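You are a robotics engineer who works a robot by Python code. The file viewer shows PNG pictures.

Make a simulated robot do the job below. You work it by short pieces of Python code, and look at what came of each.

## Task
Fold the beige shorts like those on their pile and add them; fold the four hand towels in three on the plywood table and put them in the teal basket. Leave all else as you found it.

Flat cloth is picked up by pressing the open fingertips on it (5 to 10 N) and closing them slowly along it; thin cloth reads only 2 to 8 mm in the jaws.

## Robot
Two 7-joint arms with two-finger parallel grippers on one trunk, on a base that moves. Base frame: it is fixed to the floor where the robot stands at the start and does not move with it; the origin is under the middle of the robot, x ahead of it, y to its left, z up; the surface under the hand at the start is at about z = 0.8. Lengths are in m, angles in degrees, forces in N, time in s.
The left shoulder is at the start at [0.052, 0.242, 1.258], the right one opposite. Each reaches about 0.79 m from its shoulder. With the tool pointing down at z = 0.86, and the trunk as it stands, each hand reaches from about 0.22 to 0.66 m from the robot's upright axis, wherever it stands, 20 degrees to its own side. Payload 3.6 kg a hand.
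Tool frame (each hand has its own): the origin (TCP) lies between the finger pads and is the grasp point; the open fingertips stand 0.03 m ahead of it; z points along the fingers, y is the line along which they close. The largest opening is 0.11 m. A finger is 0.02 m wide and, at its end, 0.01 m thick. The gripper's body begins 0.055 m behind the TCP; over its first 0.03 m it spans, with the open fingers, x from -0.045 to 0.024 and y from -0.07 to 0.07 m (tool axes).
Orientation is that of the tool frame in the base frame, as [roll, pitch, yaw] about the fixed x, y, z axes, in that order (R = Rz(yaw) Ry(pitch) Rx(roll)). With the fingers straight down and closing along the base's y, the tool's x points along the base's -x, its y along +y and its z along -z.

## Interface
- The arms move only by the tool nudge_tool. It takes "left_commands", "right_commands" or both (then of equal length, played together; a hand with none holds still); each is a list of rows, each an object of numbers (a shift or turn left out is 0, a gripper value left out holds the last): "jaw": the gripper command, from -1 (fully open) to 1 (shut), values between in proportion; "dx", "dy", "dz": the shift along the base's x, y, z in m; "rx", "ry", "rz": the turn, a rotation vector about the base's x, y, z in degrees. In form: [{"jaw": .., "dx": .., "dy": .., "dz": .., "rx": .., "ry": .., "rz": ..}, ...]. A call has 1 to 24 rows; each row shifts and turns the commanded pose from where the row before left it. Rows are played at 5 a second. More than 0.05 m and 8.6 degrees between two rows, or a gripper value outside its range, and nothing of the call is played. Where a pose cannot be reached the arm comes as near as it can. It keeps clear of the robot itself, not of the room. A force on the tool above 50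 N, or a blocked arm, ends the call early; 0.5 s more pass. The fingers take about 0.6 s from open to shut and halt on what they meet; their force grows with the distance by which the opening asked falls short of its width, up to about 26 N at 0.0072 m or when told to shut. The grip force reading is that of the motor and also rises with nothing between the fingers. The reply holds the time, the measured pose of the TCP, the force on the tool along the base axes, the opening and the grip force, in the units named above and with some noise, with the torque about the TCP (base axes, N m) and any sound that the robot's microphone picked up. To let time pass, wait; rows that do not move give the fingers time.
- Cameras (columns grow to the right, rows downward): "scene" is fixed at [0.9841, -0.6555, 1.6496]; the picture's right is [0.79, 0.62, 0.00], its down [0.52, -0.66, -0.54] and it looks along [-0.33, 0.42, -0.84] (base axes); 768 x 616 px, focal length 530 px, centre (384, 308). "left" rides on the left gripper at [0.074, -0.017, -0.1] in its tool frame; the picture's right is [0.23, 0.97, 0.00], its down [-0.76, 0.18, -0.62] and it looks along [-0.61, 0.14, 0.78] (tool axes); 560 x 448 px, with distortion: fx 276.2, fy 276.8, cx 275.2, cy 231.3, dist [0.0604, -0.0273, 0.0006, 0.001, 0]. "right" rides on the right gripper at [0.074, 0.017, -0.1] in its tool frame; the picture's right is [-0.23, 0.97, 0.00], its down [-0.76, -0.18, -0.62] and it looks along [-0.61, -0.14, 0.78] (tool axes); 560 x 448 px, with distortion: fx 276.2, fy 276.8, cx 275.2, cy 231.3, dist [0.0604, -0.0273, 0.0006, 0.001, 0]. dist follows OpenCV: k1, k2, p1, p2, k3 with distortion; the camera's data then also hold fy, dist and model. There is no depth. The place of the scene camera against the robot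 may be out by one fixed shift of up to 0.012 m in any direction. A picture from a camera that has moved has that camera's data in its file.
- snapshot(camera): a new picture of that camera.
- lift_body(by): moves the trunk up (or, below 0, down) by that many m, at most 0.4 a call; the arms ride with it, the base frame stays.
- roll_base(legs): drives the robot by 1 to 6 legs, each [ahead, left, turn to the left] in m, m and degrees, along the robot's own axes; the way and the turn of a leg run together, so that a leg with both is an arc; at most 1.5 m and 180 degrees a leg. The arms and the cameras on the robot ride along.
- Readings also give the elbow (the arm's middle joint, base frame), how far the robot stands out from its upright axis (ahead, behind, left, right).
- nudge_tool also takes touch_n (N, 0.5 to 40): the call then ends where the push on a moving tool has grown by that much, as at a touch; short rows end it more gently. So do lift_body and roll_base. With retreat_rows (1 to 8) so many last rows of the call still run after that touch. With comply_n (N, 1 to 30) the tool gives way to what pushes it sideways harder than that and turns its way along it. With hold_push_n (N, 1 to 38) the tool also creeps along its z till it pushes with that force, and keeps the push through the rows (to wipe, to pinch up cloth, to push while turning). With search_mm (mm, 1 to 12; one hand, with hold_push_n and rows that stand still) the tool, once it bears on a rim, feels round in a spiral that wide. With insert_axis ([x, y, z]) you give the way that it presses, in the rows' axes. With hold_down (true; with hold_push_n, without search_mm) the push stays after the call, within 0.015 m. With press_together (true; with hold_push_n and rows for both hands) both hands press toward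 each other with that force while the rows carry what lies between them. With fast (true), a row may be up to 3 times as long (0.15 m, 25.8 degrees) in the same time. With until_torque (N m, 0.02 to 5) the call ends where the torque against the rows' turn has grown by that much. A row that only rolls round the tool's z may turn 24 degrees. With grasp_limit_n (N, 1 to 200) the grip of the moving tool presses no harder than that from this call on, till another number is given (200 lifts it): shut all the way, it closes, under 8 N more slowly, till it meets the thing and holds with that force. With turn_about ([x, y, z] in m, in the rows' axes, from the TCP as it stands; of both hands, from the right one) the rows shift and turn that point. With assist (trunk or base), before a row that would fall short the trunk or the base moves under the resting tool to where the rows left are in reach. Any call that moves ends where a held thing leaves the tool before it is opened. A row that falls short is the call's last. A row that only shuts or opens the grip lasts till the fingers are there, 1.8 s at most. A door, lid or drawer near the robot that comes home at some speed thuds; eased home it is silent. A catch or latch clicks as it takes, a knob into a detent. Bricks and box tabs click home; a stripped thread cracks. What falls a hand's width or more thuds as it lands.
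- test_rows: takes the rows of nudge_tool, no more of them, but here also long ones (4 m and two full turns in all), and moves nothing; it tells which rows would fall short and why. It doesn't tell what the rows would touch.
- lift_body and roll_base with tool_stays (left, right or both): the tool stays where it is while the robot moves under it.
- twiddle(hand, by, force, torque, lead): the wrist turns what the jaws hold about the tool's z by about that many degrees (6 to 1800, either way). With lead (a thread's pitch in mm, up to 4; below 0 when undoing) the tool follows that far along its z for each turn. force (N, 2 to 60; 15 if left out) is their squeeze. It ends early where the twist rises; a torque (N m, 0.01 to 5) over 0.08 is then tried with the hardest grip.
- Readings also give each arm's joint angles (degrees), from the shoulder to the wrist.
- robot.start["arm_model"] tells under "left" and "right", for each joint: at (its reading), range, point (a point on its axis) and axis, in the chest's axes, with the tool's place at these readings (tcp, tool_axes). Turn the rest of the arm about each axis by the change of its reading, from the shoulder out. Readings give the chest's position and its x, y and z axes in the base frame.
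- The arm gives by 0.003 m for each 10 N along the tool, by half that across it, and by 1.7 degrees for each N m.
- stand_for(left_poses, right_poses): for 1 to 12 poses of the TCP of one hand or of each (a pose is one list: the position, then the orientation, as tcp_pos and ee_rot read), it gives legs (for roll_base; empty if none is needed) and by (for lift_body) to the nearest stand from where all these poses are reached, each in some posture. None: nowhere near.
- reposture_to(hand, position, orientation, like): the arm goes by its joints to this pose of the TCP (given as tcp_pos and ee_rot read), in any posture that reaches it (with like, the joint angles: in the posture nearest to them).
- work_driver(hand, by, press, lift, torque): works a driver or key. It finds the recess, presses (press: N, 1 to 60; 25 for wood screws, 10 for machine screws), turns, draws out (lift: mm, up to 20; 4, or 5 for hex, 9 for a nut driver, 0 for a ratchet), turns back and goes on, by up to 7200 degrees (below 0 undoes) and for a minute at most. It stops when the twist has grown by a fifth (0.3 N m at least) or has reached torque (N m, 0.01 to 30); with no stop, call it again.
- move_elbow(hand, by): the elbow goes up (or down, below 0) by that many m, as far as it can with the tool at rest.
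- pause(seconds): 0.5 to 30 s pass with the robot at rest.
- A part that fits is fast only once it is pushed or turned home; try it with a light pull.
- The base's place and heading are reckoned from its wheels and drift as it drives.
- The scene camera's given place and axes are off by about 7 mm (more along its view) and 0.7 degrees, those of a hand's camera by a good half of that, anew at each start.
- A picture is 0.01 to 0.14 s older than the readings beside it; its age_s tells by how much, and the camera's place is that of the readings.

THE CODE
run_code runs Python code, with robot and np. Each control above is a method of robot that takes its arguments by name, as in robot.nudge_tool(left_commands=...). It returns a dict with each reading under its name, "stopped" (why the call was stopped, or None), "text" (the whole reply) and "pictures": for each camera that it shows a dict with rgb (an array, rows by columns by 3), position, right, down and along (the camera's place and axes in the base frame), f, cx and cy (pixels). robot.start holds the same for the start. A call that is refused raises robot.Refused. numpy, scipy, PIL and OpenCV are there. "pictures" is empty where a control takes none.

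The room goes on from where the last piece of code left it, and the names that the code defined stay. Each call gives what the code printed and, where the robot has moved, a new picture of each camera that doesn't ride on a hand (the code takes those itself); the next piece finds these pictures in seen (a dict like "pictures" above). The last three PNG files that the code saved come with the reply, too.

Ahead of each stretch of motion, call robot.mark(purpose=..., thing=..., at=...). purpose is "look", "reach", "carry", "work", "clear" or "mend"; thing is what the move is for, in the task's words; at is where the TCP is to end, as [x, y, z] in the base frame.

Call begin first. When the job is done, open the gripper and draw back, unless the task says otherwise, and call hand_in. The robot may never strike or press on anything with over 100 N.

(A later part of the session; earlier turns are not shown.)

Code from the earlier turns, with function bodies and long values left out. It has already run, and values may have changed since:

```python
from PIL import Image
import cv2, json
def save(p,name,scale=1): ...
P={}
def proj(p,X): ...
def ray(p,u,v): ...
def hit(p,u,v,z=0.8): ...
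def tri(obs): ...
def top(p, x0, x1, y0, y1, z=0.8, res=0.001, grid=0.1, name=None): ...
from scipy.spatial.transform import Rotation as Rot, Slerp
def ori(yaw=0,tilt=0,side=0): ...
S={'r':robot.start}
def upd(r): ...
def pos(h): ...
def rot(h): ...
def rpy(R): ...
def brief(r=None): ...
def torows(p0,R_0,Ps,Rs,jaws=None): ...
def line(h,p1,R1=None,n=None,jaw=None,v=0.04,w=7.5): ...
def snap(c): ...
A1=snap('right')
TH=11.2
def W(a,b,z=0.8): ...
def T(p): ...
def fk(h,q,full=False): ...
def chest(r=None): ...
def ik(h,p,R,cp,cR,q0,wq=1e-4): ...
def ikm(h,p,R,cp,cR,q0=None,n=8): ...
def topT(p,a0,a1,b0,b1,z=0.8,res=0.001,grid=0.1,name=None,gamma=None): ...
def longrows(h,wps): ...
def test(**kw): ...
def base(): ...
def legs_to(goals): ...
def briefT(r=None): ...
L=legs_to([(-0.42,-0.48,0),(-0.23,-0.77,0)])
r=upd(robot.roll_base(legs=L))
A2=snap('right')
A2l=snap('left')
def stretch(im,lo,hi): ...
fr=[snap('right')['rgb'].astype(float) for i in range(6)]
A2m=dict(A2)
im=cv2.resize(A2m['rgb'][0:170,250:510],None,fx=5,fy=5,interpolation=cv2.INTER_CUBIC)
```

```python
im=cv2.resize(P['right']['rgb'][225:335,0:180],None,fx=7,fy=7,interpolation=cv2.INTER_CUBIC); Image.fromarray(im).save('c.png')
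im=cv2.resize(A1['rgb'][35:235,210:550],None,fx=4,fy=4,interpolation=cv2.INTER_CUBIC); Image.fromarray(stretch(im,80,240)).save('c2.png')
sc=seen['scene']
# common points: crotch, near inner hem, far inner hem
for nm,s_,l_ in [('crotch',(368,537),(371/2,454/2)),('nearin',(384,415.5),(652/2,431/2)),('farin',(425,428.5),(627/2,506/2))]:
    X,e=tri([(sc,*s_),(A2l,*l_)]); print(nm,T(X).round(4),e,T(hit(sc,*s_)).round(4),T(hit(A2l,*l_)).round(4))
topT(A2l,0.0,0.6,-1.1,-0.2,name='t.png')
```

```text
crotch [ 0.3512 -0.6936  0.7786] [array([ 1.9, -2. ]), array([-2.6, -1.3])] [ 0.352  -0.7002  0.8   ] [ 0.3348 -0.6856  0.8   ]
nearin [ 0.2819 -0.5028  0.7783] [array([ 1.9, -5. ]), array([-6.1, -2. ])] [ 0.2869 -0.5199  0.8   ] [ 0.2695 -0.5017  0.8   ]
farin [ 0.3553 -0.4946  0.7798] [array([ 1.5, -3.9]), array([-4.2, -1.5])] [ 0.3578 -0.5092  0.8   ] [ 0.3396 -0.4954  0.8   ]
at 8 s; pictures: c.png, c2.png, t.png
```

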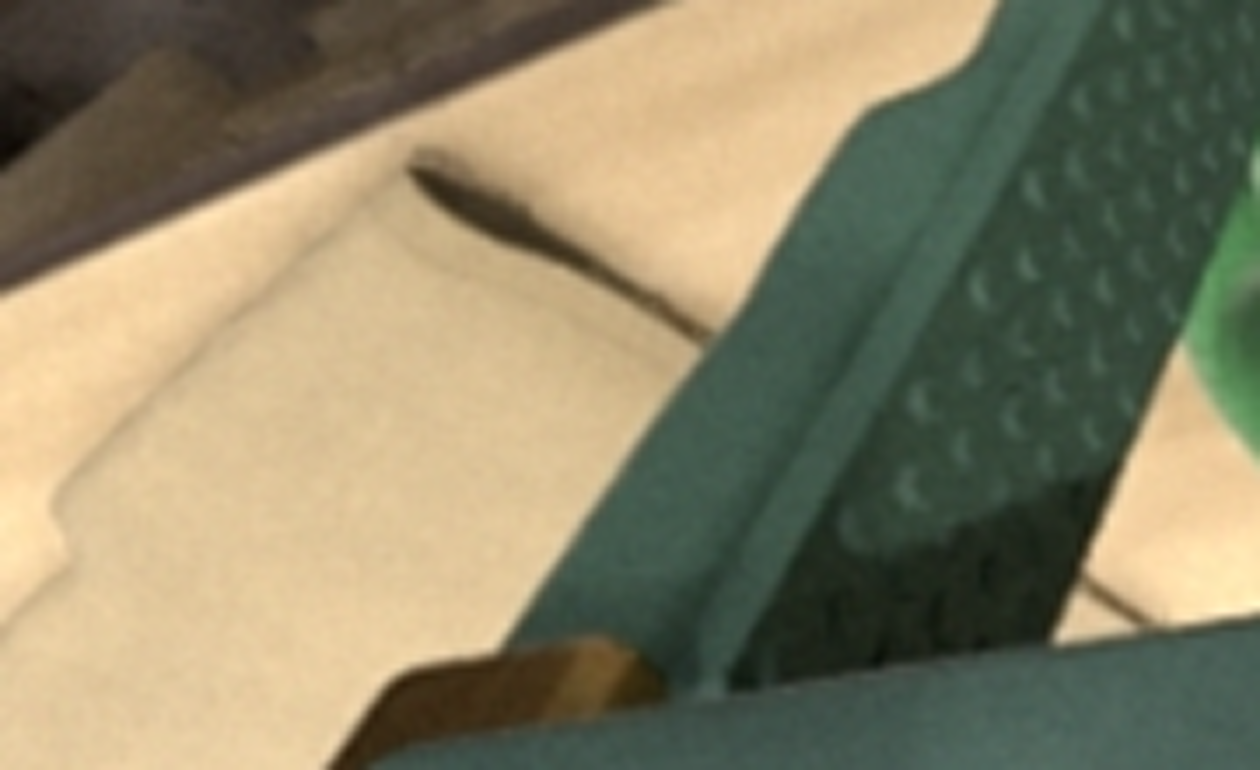

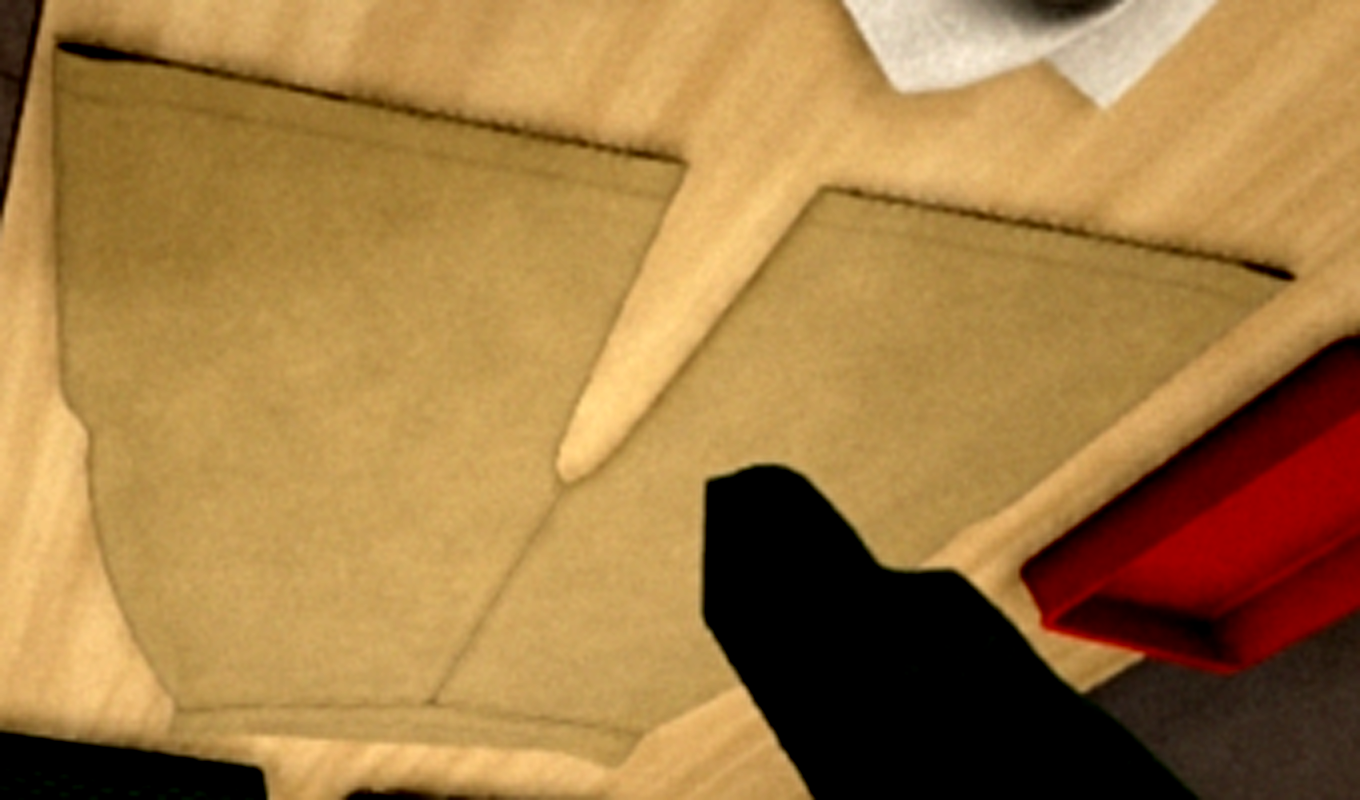

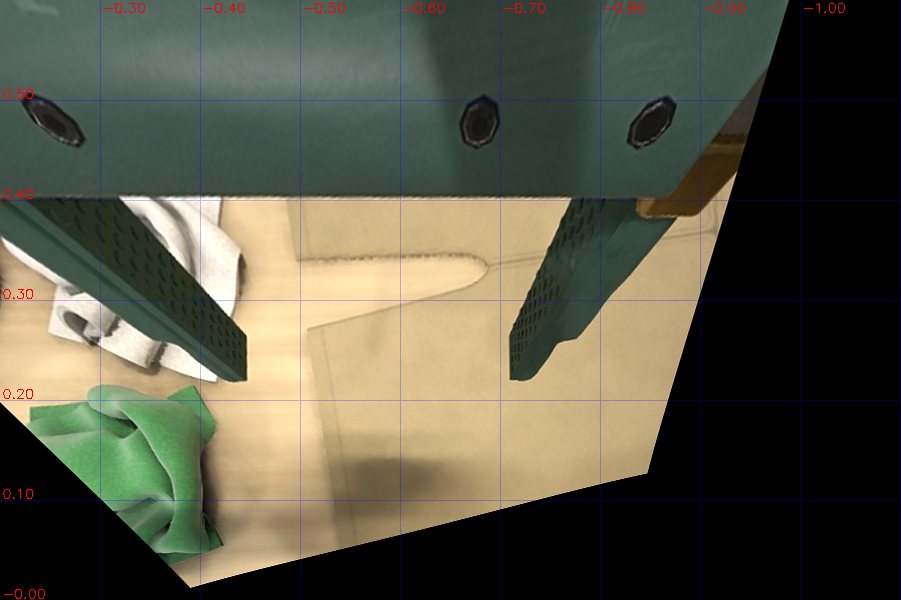

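```python
def oT(yaw=0,tilt=0,az=None):
    # yaw relative to table; tilt = fingers lean toward azimuth az (table frame; default 0 = away from robot)
    az=0 if az is None else az
    ax=np.array([np.sin(np.radians(az+TH)),-np.cos(np.radians(az+TH)),0])
    return Rot.from_rotvec(ax*np.radians(tilt))*ori(TH+yaw)
def chest_at(a,b,hd,dz=0):
    Rz=Rot.from_euler('z',hd+TH,degrees=True).as_matrix()
    c0=np.array([0.0315,0,1.2591+dz]); R_=np.array([[0.9959,0,-0.0908],[0,1,0],[0.0908,0,0.9959]]).T
    return W(a,b,0)+Rz@c0, Rz@R_
def simpath(h,wps,stand,q0=None,steps=6,show=True):
    cp,cR=chest_at(*stand); q=np.array(q0 if q0 is not None else S['r'][h+'_joint angles'],float)
    p,Rm=fk(h,q); p=cp+cR@p; Rr=Rot.from_matrix(cR@Rm); out=[]
    for (p1,R1) in wps:
        sl=Slerp([0,1],Rot.concatenate([Rr,R1])); em=0
        for t in np.arange(1,steps+1)/steps:
            q,e=ik(h,p+(p1-p)*t,sl(t),cp,cR,q,wq=3e-4); em=max(em,e)
        p,Rr=p1,R1; pts=fk(h,q,True)[2]
        if show: print(h,T(p1).round(2),'err %.3f/%.3f'%(e,em),q.round(),'elb',T(cp+cR@pts[3]).round(2),'wr',T(cp+cR@pts[5]).round(2))
        out.append((q.copy(),e))
    return out
for st in [(-0.22,-0.781,0.9,-0.08)]:
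    simpath('left',[(W(0.31,-0.53,0.93),oT(-81)),(W(0.31,-0.53,0.82),oT(-81)),(W(0.2,-0.53,1.1),oT(-90)),(W(0.07,-0.53,1.12),oT(-90)),(W(0.38,-0.53,0.84),oT(-90))],st)
    simpath('right',[(W(0.37,-0.95,0.93),oT(-81)),(W(0.37,-0.95,0.82),oT(-81)),(W(0.2,-0.95,1.1),oT(-90)),(W(0.07,-0.95,1.12),oT(-90)),(W(0.38,-0.95,0.84),oT(-90))],st)
```

```text
left [ 0.31 -0.53  0.93] err 0.000/0.000 [  63.   32.  -48.   84.  111. -138.    7.] elb [ 0.07 -0.39  1.05] wr [ 0.31 -0.53  1.12]
left [ 0.31 -0.53  0.82] err 0.000/0.000 [  53.   29.  -48.   75.   90. -117.  -12.] elb [ 0.05 -0.41  1.  ] wr [ 0.31 -0.53  1.01]
left [ 0.2  -0.53  1.1 ] err 0.000/0.000 [  95.   51.  -69.  111.  153. -142.   26.] elb [ 0.04 -0.31  1.19] wr [ 0.2  -0.53  1.29]
left [ 0.07 -0.53  1.12] err 0.000/0.000 [ 112.   64.  -77.  137.  163. -130.   32.] elb [-0.02 -0.27  1.23] wr [ 0.07 -0.53  1.31]
left [ 0.38 -0.53  0.84] err 0.000/0.000 [  73.   22.  -72.   48.  100. -100.  -36.] elb [ 0.11 -0.44  1.07] wr [ 0.38 -0.53  1.03]
right [ 0.37 -0.95  0.93] err 0.000/0.000 [  90.   23.  -91.   63. -124.  102.  -90.] elb [ 0.13 -1.11  1.15] wr [ 0.37 -0.95  1.12]
right [ 0.37 -0.95  0.82] err 0.000/0.000 [  80.   18.  -96.   52. -120.   87.  -89.] elb [ 0.13 -1.09  1.1 ] wr [ 0.37 -0.95  1.01]
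right [ 0.2  -0.95  1.1 ] err 0.000/0.000 [ 111.   43.  -89.  111. -116.  120.  -61.] elb [ 0.08 -1.21  1.25] wr [ 0.2  -0.95  1.29]
right [ 0.07 -0.95  1.12] err 0.000/0.000 [ 112.   48.  -77.  136. -106.  123.  -41.] elb [ 0.05 -1.23  1.25] wr [ 0.07 -0.95  1.31]
right [ 0.38 -0.95  0.84] err 0.000/0.000 [  82.   17.  -95.   49. -121.   90.  -82.] elb [ 0.13 -1.08  1.11] wr [ 0.38 -0.95  1.03]
at 8 s; pictures: none, as the robot has not moved
```

```python
from scipy.interpolate import PchipInterpolator, CubicSpline
def plan(paths,v=0.04,w=7.5,n=None,ease=0.35,jaws=None):
    """paths: {hand:[(p,R),...]} equal numbers of waypoints; smooth, synchronous rows"""
    hs=list(paths); K=len(paths[hs[0]])
    Pp={h:[pos(h)]+[np.array(p,float) for p,R in paths[h]] for h in hs}
    Rr={h:[rot(h)] for h in hs}
    for h in hs:
        for p,R in paths[h]: Rr[h].append(R if R is not None else Rr[h][-1])
    seg=[max(max(np.linalg.norm(Pp[h][k+1]-Pp[h][k])/v,np.degrees((Rr[h][k+1]*Rr[h][k].inv()).magnitude())/w,1e-3) for h in hs) for k in range(K)]
    kn=np.r_[0,np.cumsum(seg)]; tot=kn[-1]
    nn=n or max(2,int(np.ceil(tot*1.1)))
    while True:
        u=np.arange(1,nn+1)/nn; s=(u-ease*np.sin(2*np.pi*u)/(2*np.pi))*tot; s[-1]=tot; s=np.clip(s,0,tot)
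        out={};ok=True
        for h in hs:
            f=PchipInterpolator(kn,np.array(Pp[h])) if K>1 else (lambda x,h=h: Pp[h][0]+np.outer(x/tot,Pp[h][1]-Pp[h][0]))
            sl=Slerp(kn,Rot.concatenate(Rr[h]))
            J=None
            if jaws and h in jaws and jaws[h] is not None:
                j=jaws[h]; J=[j(x) for x in s/tot] if callable(j) else [j]*nn
            out[h]=torows(Pp[h][0],Rr[h][0],list(f(s)),[sl(x) for x in s],J)
            for r_ in out[h]:
                if np.linalg.norm([r_['dx'],r_['dy'],r_['dz']])>0.0495 or np.linalg.norm([r_['rx'],r_['ry'],r_['rz']])>8.5: ok=False
        if ok: return out
        nn+=1
def check(rows):
    n=len(next(iter(rows.values())))
    if n>24:
        k=int(np.ceil(n/24)); rr={}
        for h,R_ in rows.items():
            rr[h]=[]
            for i in range(0,n,k):
                d=np.zeros(3);Q=Rot.identity()
                for x in R_[i:i+k]:
                    d+=[x['dx'],x['dy'],x['dz']];Q=Rot.from_rotvec([x['rx'],x['ry'],x['rz']],degrees=True)*Q
                w=Q.as_rotvec(degrees=True); rr[h].append(dict(dx=d[0],dy=d[1],dz=d[2],rx=w[0],ry=w[1],rz=w[2]))
        rows=rr
    return robot.test_rows(**{h+'_commands':r_ for h,r_ in rows.items()})['text']
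def play(rows,force=False,**kw):
    if not force:
        t=check(rows)
        if 'every row is in reach' not in t: raise RuntimeError(t)
    n=len(next(iter(rows.values()))); k=int(np.ceil(n/24)); m=int(np.ceil(n/k))
    for i in range(0,n,m):
        r=upd(robot.nudge_tool(**{h+'_commands':r_[i:i+m] for h,r_ in rows.items()},**kw))
        if r['stopped']: print('STOP',r['stopped']); break
    return r
def go(v=0.04,w=7.5,n=None,jaws=None,ease=0.35,force=False,kw={},**paths):
    return play(plan(paths,v,w,n,ease,jaws),force=force,**kw)
def jw(width): return float(np.clip(1-2*width/0.11,-1,1))
robot.mark(purpose='reach',thing='the beige shorts',at=list(W(0.37,-0.95,0.93)))
upd(robot.lift_body(by=-0.08)); briefT()
go(left=[(W(0.312,-0.535,0.91),oT(-81.3))],right=[(W(0.372,-0.945,0.91),oT(-81.3))]); briefT()
B1=snap('left');B2=snap('right');save(B1,'l.png',2);save(B2,'r.png',2)
```

```text
t 10.0 stopped None baseT [-0.22 -0.78] 0.9 chestz 1.1791
  left [ 0.1474 -0.6056  0.9282] [179.8, -0.2, -167.8] F [-0.2, 0.1, -0.1] w 0.11 g 0.1 elb [ 0.08 -0.33  1.15] q [  94.   46.  -97.  129.  113. -101.  114.]
  right [ 0.251  -1.1335  1.1416] [179.9, 22.1, 147.0] F [-0.5, 0.5, -0.2] w 0.11 g 0.1 elb [-0.   -1.28  1.27] q [ 135.   63. -107.  114. -134.  123. -132.]
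t 13.3 stopped None baseT [-0.22 -0.78] 0.9 chestz 1.179
  left [ 0.3125 -0.5352  0.9088] [-179.8, 0.2, 109.9] F [-0.5, 0.0, 0.4] w 0.11 g 0.0 elb [ 0.09 -0.35  1.11] q [  83.   41.  -81.   89.  113. -107.   -2.]
  right [ 0.3726 -0.9444  0.9088] [-179.6, 0.1, 110.1] F [-0.5, 0.2, 0.2] w 0.11 g 0.1 elb [ 0.15 -1.12  1.14] q [  92.   25.  -93.   68. -124.   99.  -85.]
at 13 s; pictures: scene, l.png, r.png
```

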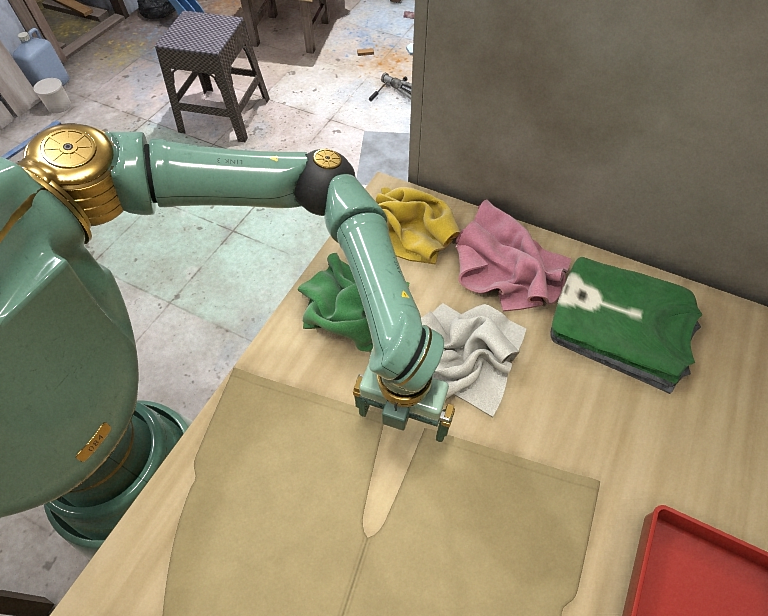

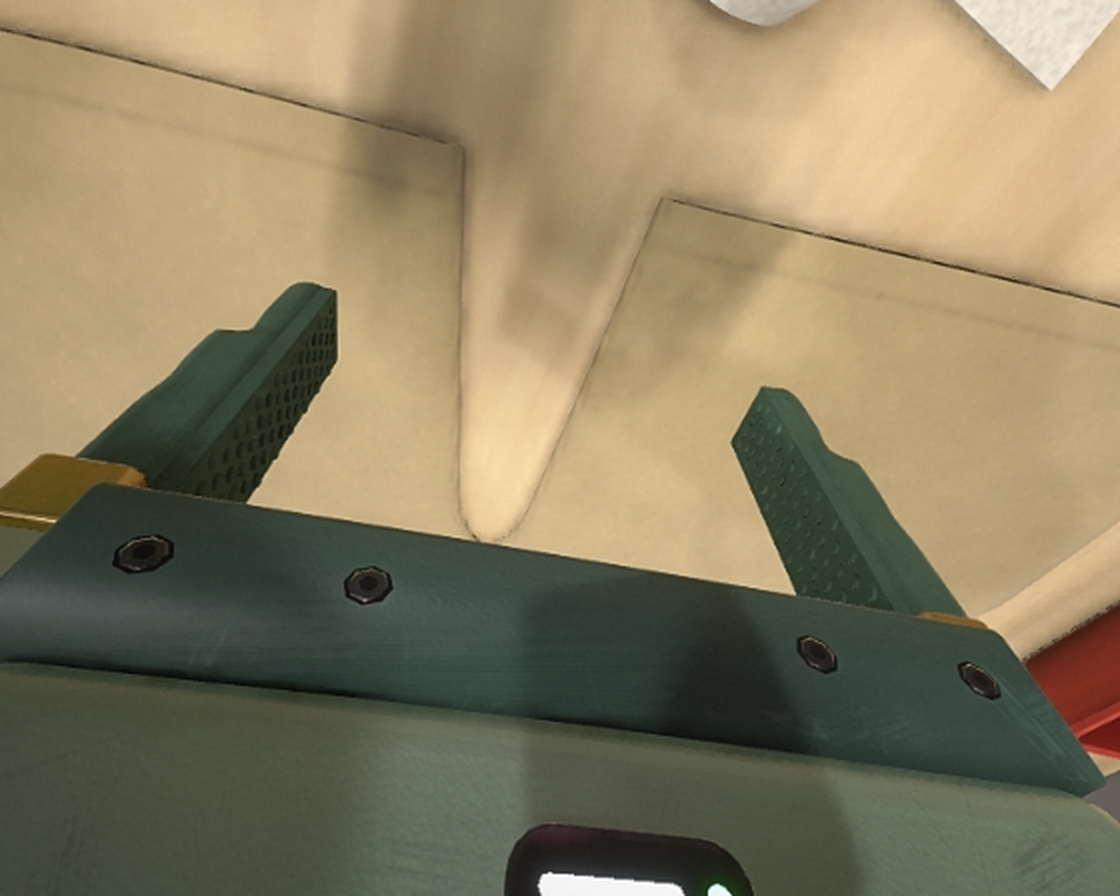

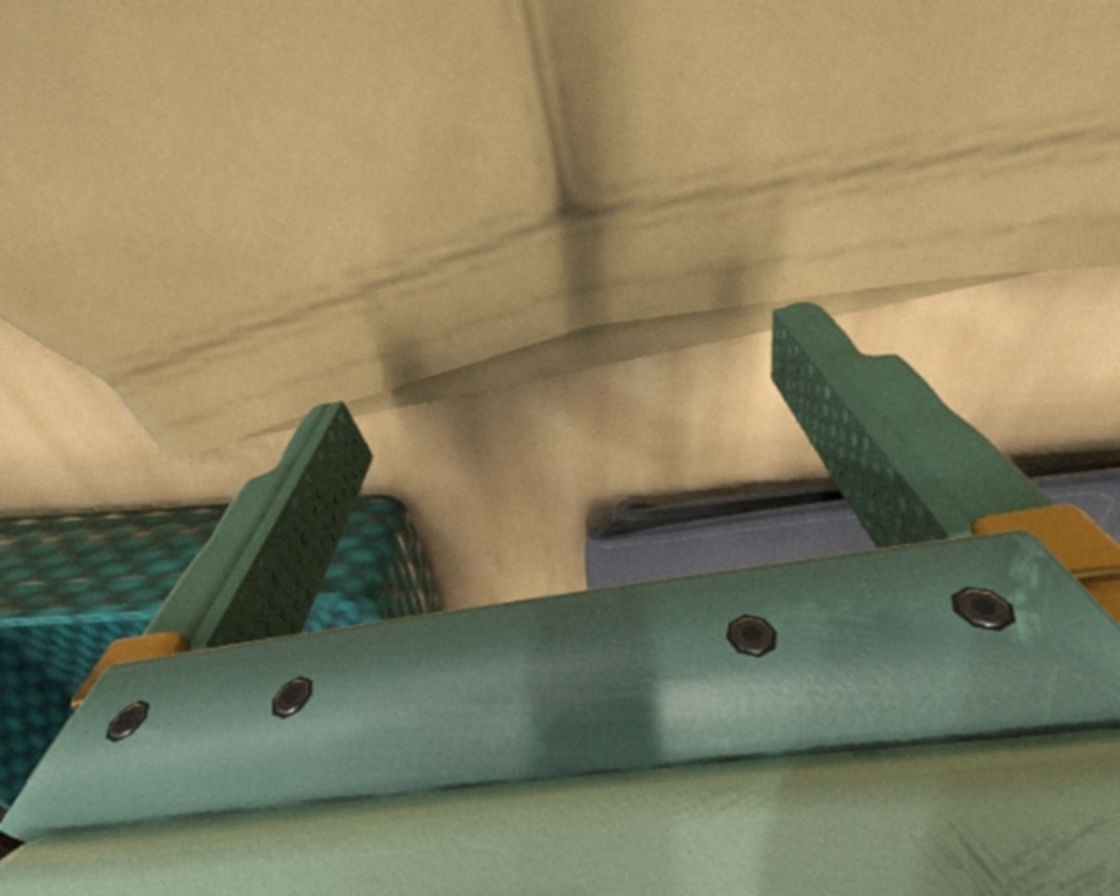

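```python
for nm,o in [('nearin',[(A2l,652/2,431/2),(B1,463/2,144/2)]),('farin',[(A2l,627/2,506/2),(B1,665/2,198/2)]),('crotch',[(A2l,371/2,454/2),(B1,486/2,541/2)])]:
    X,e=tri(o); print(nm,T(X).round(4),e)
topT(B1,0.1,0.55,-0.75,-0.4,z=0.797,res=0.0005,grid=0.05,name='t.png')
topT(B2,0.1,0.65,-1.15,-0.8,z=0.8,res=0.0005,grid=0.05,name='t2.png')
```

```text
nearin [ 0.2688 -0.5039  0.8028] [array([-1.1,  0.5]), array([-1. , -2.7])]
farin [ 0.3392 -0.4954  0.8002] [array([ 0.1, -0.1]), array([0.1, 0.3])]
crotch [ 0.3347 -0.6853  0.7986] [array([ 0.4, -0.6]), array([0.4, 0.9])]
at 13 s; pictures: t.png, t2.png
```

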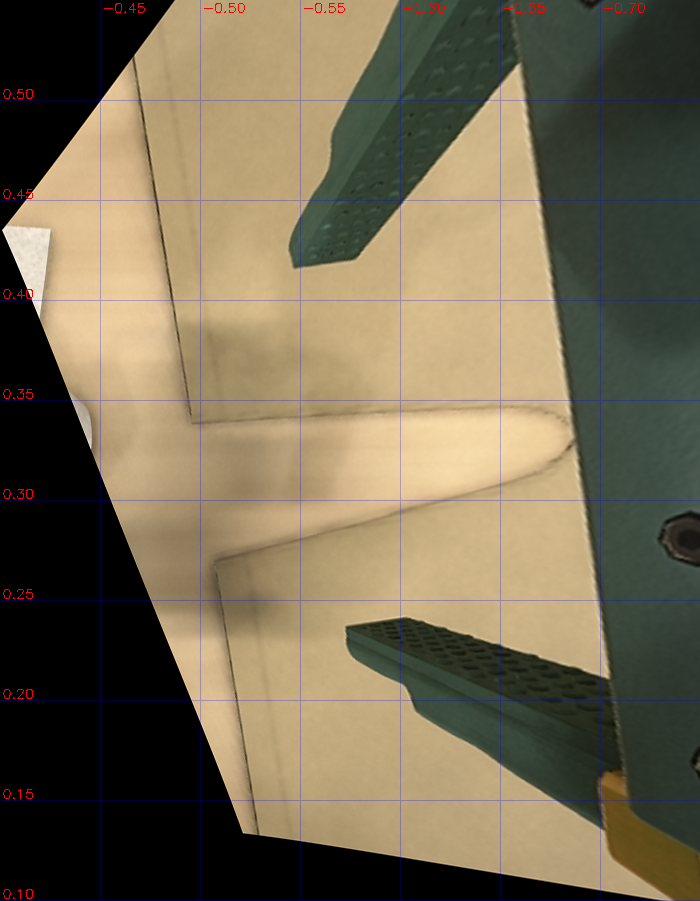

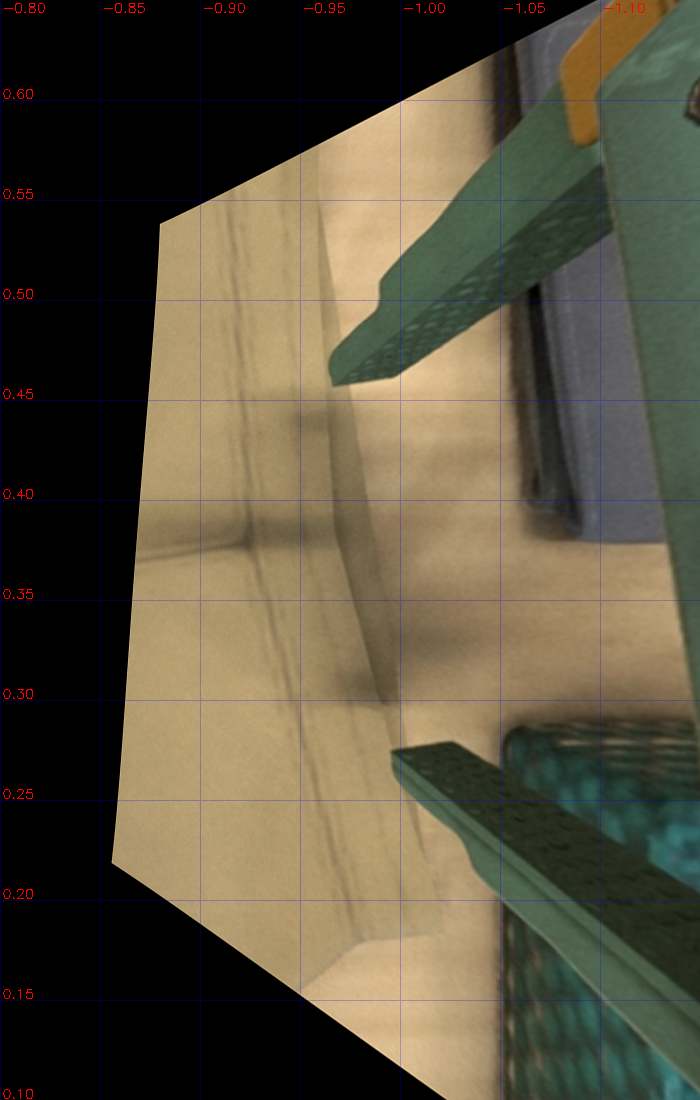

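```python
robot.mark(purpose='reach',thing='the beige shorts',at=list(W(0.38,-0.942,0.83)))
go(v=0.025,left=[(W(0.3105,-0.536,0.842),oT(-81.2))],right=[(W(0.380,-0.942,0.842),oT(-81.2))]); briefT()
r=upd(robot.nudge_tool(left_commands=[{'dz':0}]*7,right_commands=[{'dz':0}]*7,hold_push_n=7)); briefT(); print(r['text'][:300]); print(r['left_ft_torque'],r['right_ft_torque'])
B1=snap('left');B2=snap('right');save(B1,'l.png',2);save(B2,'r.png',2)
```

```text
t 14.5 stopped None baseT [-0.22 -0.78] 0.9 chestz 1.1791
  left [ 0.3105 -0.536   0.8425] [179.7, 0.0, 110.0] F [0.2, -0.3, 0.3] w 0.11 g 0.1 elb [ 0.08 -0.36  1.08] q [ 76.  39. -81.  85. 103. -99.  -7.]
  right [ 0.3798 -0.9427  0.8421] [179.8, -0.2, 110.1] F [-0.2, 0.3, 0.3] w 0.11 g 0.1 elb [ 0.15 -1.1   1.1 ] q [  85.   22.  -93.   60. -124.   91.  -85.]
t 16.0 stopped None baseT [-0.22 -0.78] 0.9 chestz 1.1791
  left [ 0.3107 -0.5354  0.8319] [180.0, 0.1, 110.1] F [0.6, 0.7, 7.0] w 0.11 g 0.1 elb [ 0.09 -0.36  1.07] q [ 74.  39. -81.  83. 102. -98.  -8.]
  right [ 0.3798 -0.9425  0.8329] [179.8, -0.1, 110.1] F [-0.4, -1.3, 7.0] w 0.1098 g 0.1 elb [ 0.15 -1.1   1.1 ] q [  84.   21.  -93.   59. -124.   90.  -85.]
time: 16.0
left_tcp_pos: [0.8088, -0.4099, 0.8319]
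left_ee_rot: [180.0, 0.1, 110.1]
left_force: [0.6, 0.7, 7.0]
left_mean force: [0.38, 0.19, 2.33]
left_ft_torque: [-0.1, 0.31, 0.0]
left_width: 0.11
left_grasp_force: 0.1
left_joint angles: [74.5, 38.7, -80.7, 83.0, 102.0, -98.0, -8.0]
left_elbow: [0
[-0.1, 0.31, 0.0] [-0.09, 0.02, 0.0]
at 16 s; pictures: scene, l.png, r.png
```

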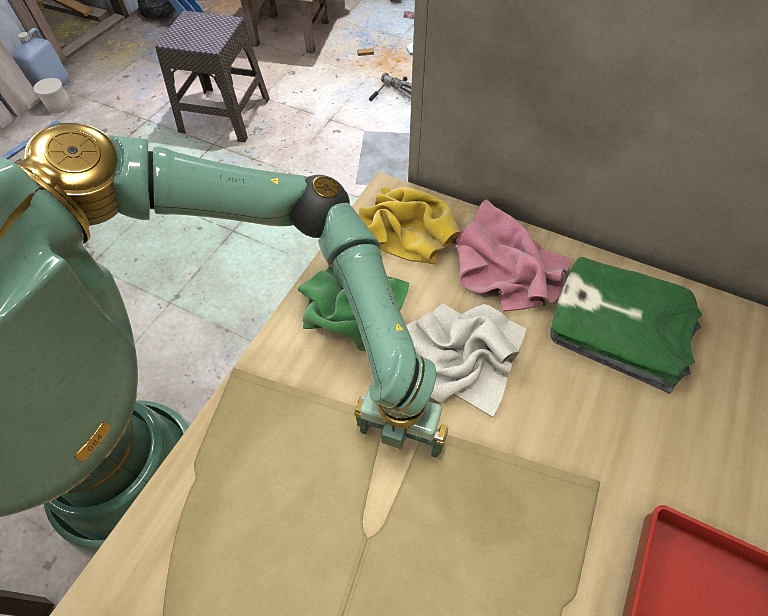

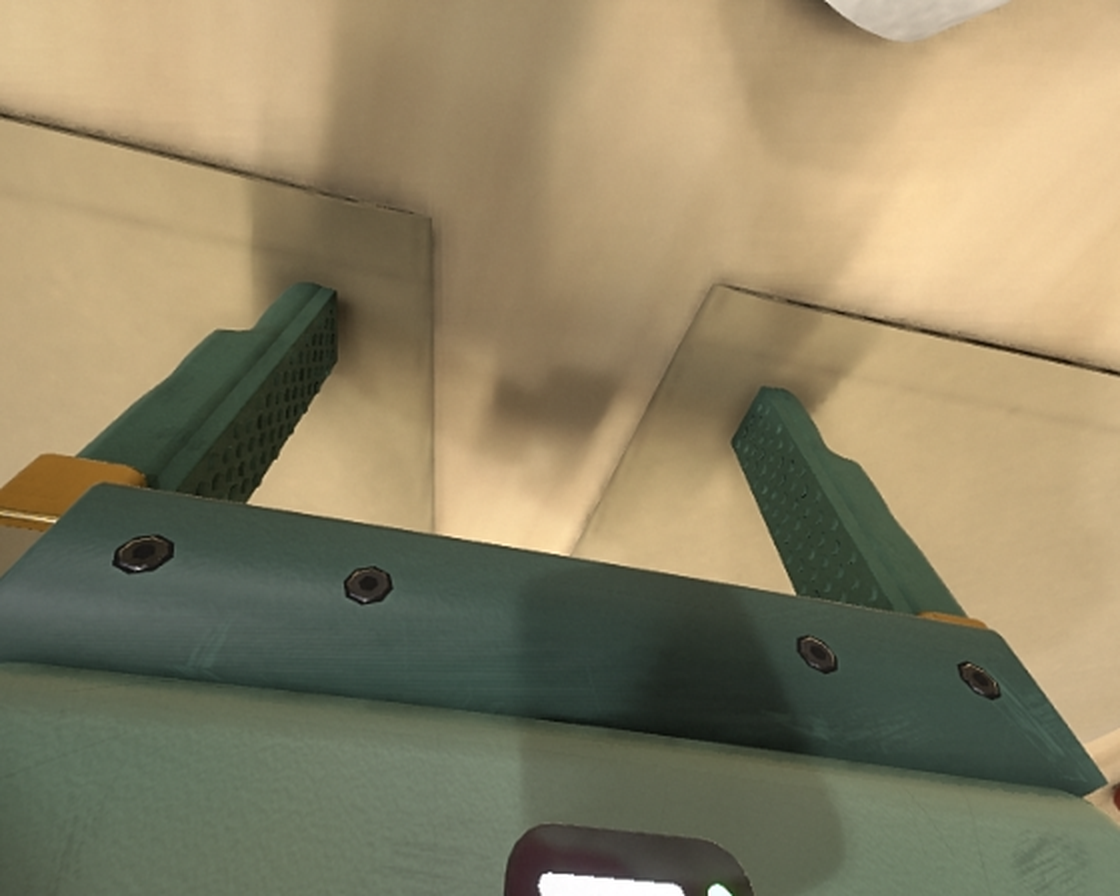

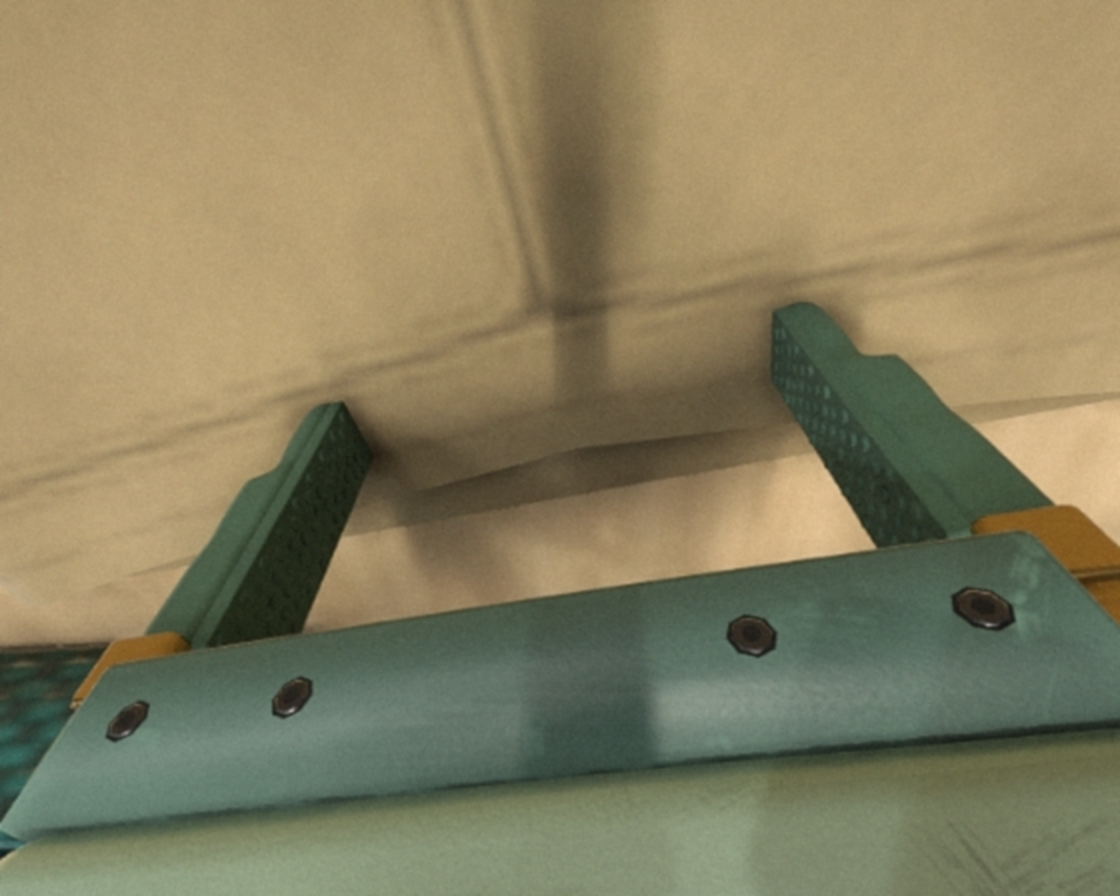

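```python
robot.mark(purpose='work',thing='the beige shorts',at=list(W(0.38,-0.942,0.832)))
n=14; js=np.linspace(-1,1,n+1)[1:]
Lr=[{'rx':-0.17,'ry':0.5}]+[{'jaw':float(j)} for j in js]+[{'jaw':1.0}]
Rr_=[{'dz':0}]+[{'jaw':float(j)} for j in js]+[{'jaw':1.0}]
r=upd(robot.nudge_tool(left_commands=Lr,right_commands=Rr_,hold_push_n=7)); briefT(); print(r['left_ft_torque'],r['right_ft_torque'])
B1=snap('left');B2=snap('right');save(B1,'l.png',2);save(B2,'r.png',2)
```

```text
t 21.8 stopped stopped in row 14 (left hand): the held thing left the tool; the commanded pose is now the measured one baseT [-0.22 -0.78] 0.9 chestz 1.179
  left [ 0.311  -0.5356  0.8323] [180.0, 0.2, 110.1] F [0.2, -0.6, 2.1] w 0.0074 g 0.3 elb [ 0.09 -0.36  1.07] q [ 74.  39. -81.  83. 102. -98.  -8.]
  right [ 0.3802 -0.9416  0.8336] [179.6, -0.3, 109.8] F [-0.3, 0.5, 2.5] w 0.007 g 6.3 elb [ 0.15 -1.1   1.1 ] q [  84.   21.  -93.   59. -124.   90.  -85.]
[0.01, -0.02, 0.0] [0.0, 0.0, 0.0]
at 22 s; pictures: scene, l.png, r.png
```

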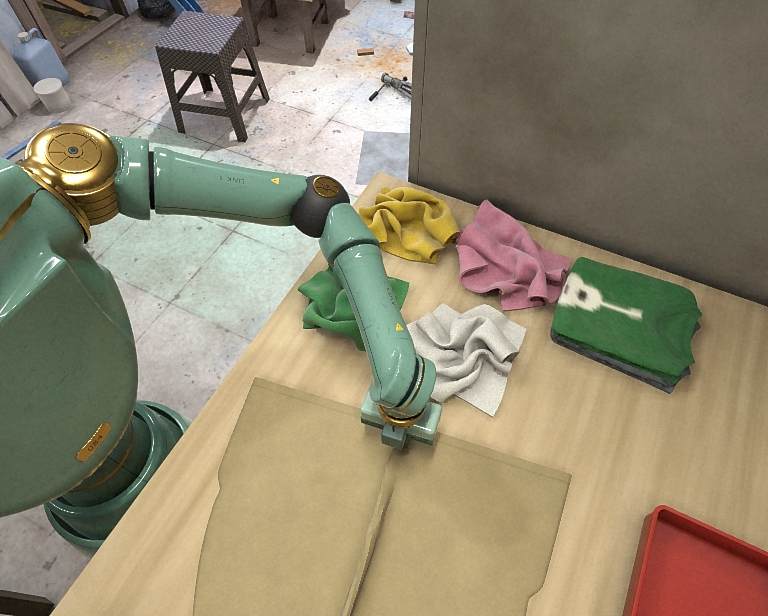

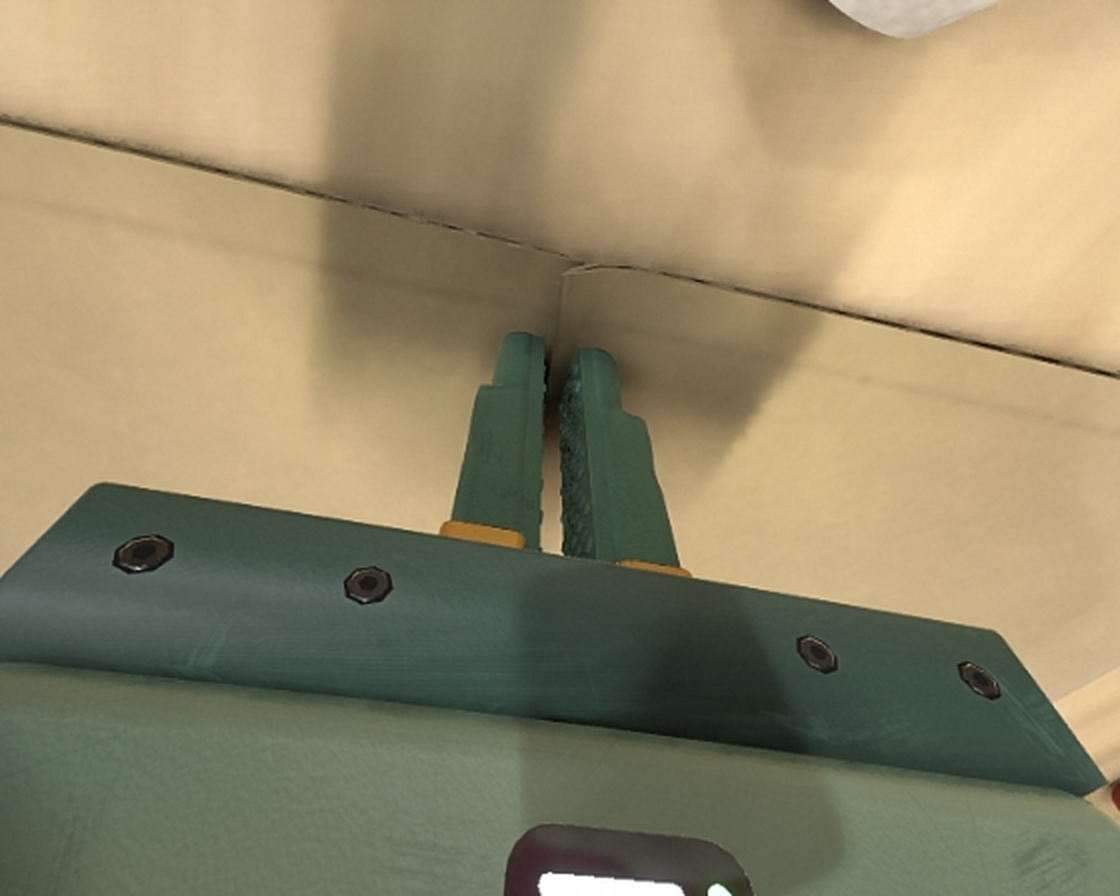

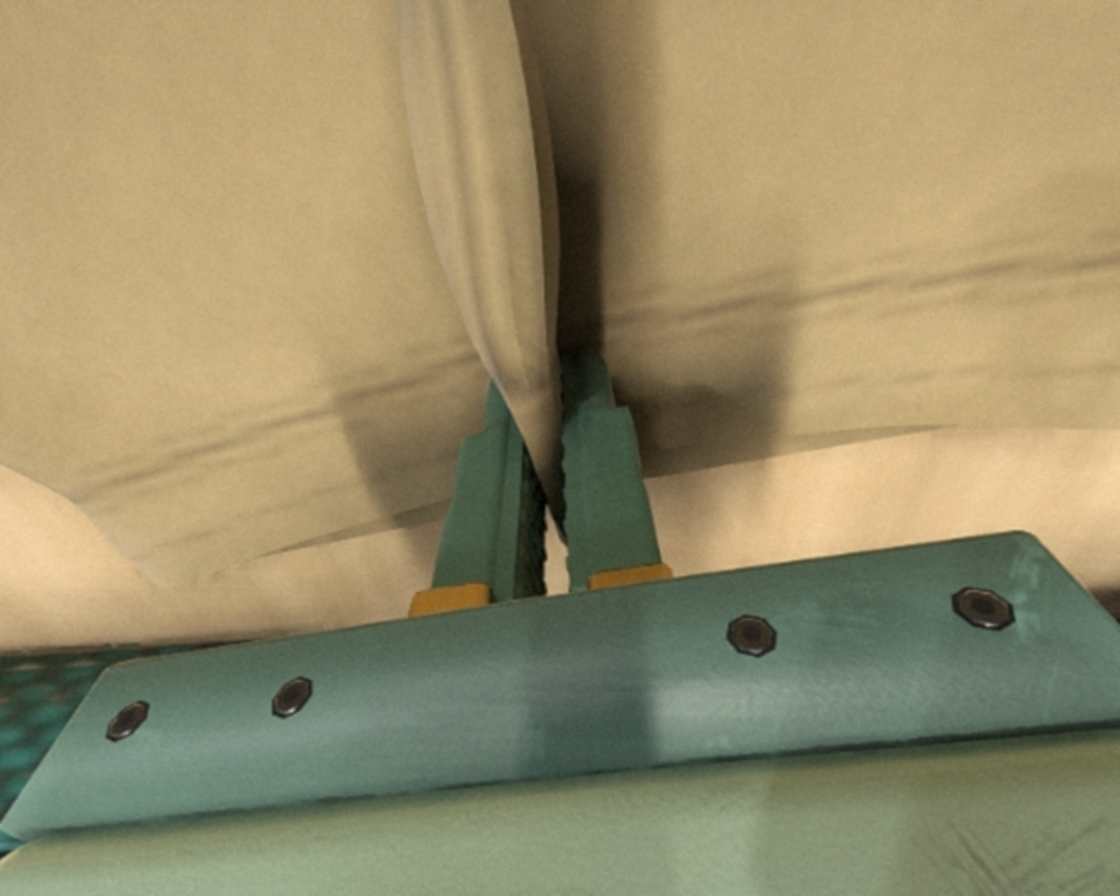

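```python
sc2=seen['scene']
im=cv2.resize(sc2['rgb'][420:616,300:460],None,fx=6,fy=6,interpolation=cv2.INTER_CUBIC); Image.fromarray(stretch(im,60,220)).save('c.png')
im=cv2.resize(B1['rgb'][100:290,200:380],None,fx=6,fy=6,interpolation=cv2.INTER_CUBIC); Image.fromarray(stretch(im,30,200)).save('c2.png')
print(T(hit(sc2,233,368)),T(hit(sc2,254,378)),T(hit(sc2,599,481)),T(hit(sc2,570,475)))
topT(sc2,-0.05,0.7,-1.0,-0.4,res=0.0007,grid=0.05,name='t.png')
```

```text
[ 0.008106   -0.56281205  0.8       ] [ 0.05237474 -0.56200429  0.8       ] [ 0.63757549 -0.4625651   0.8       ] [ 0.59423489 -0.47420149  0.8       ]
at 22 s; pictures: c.png, c2.png, t.png
```

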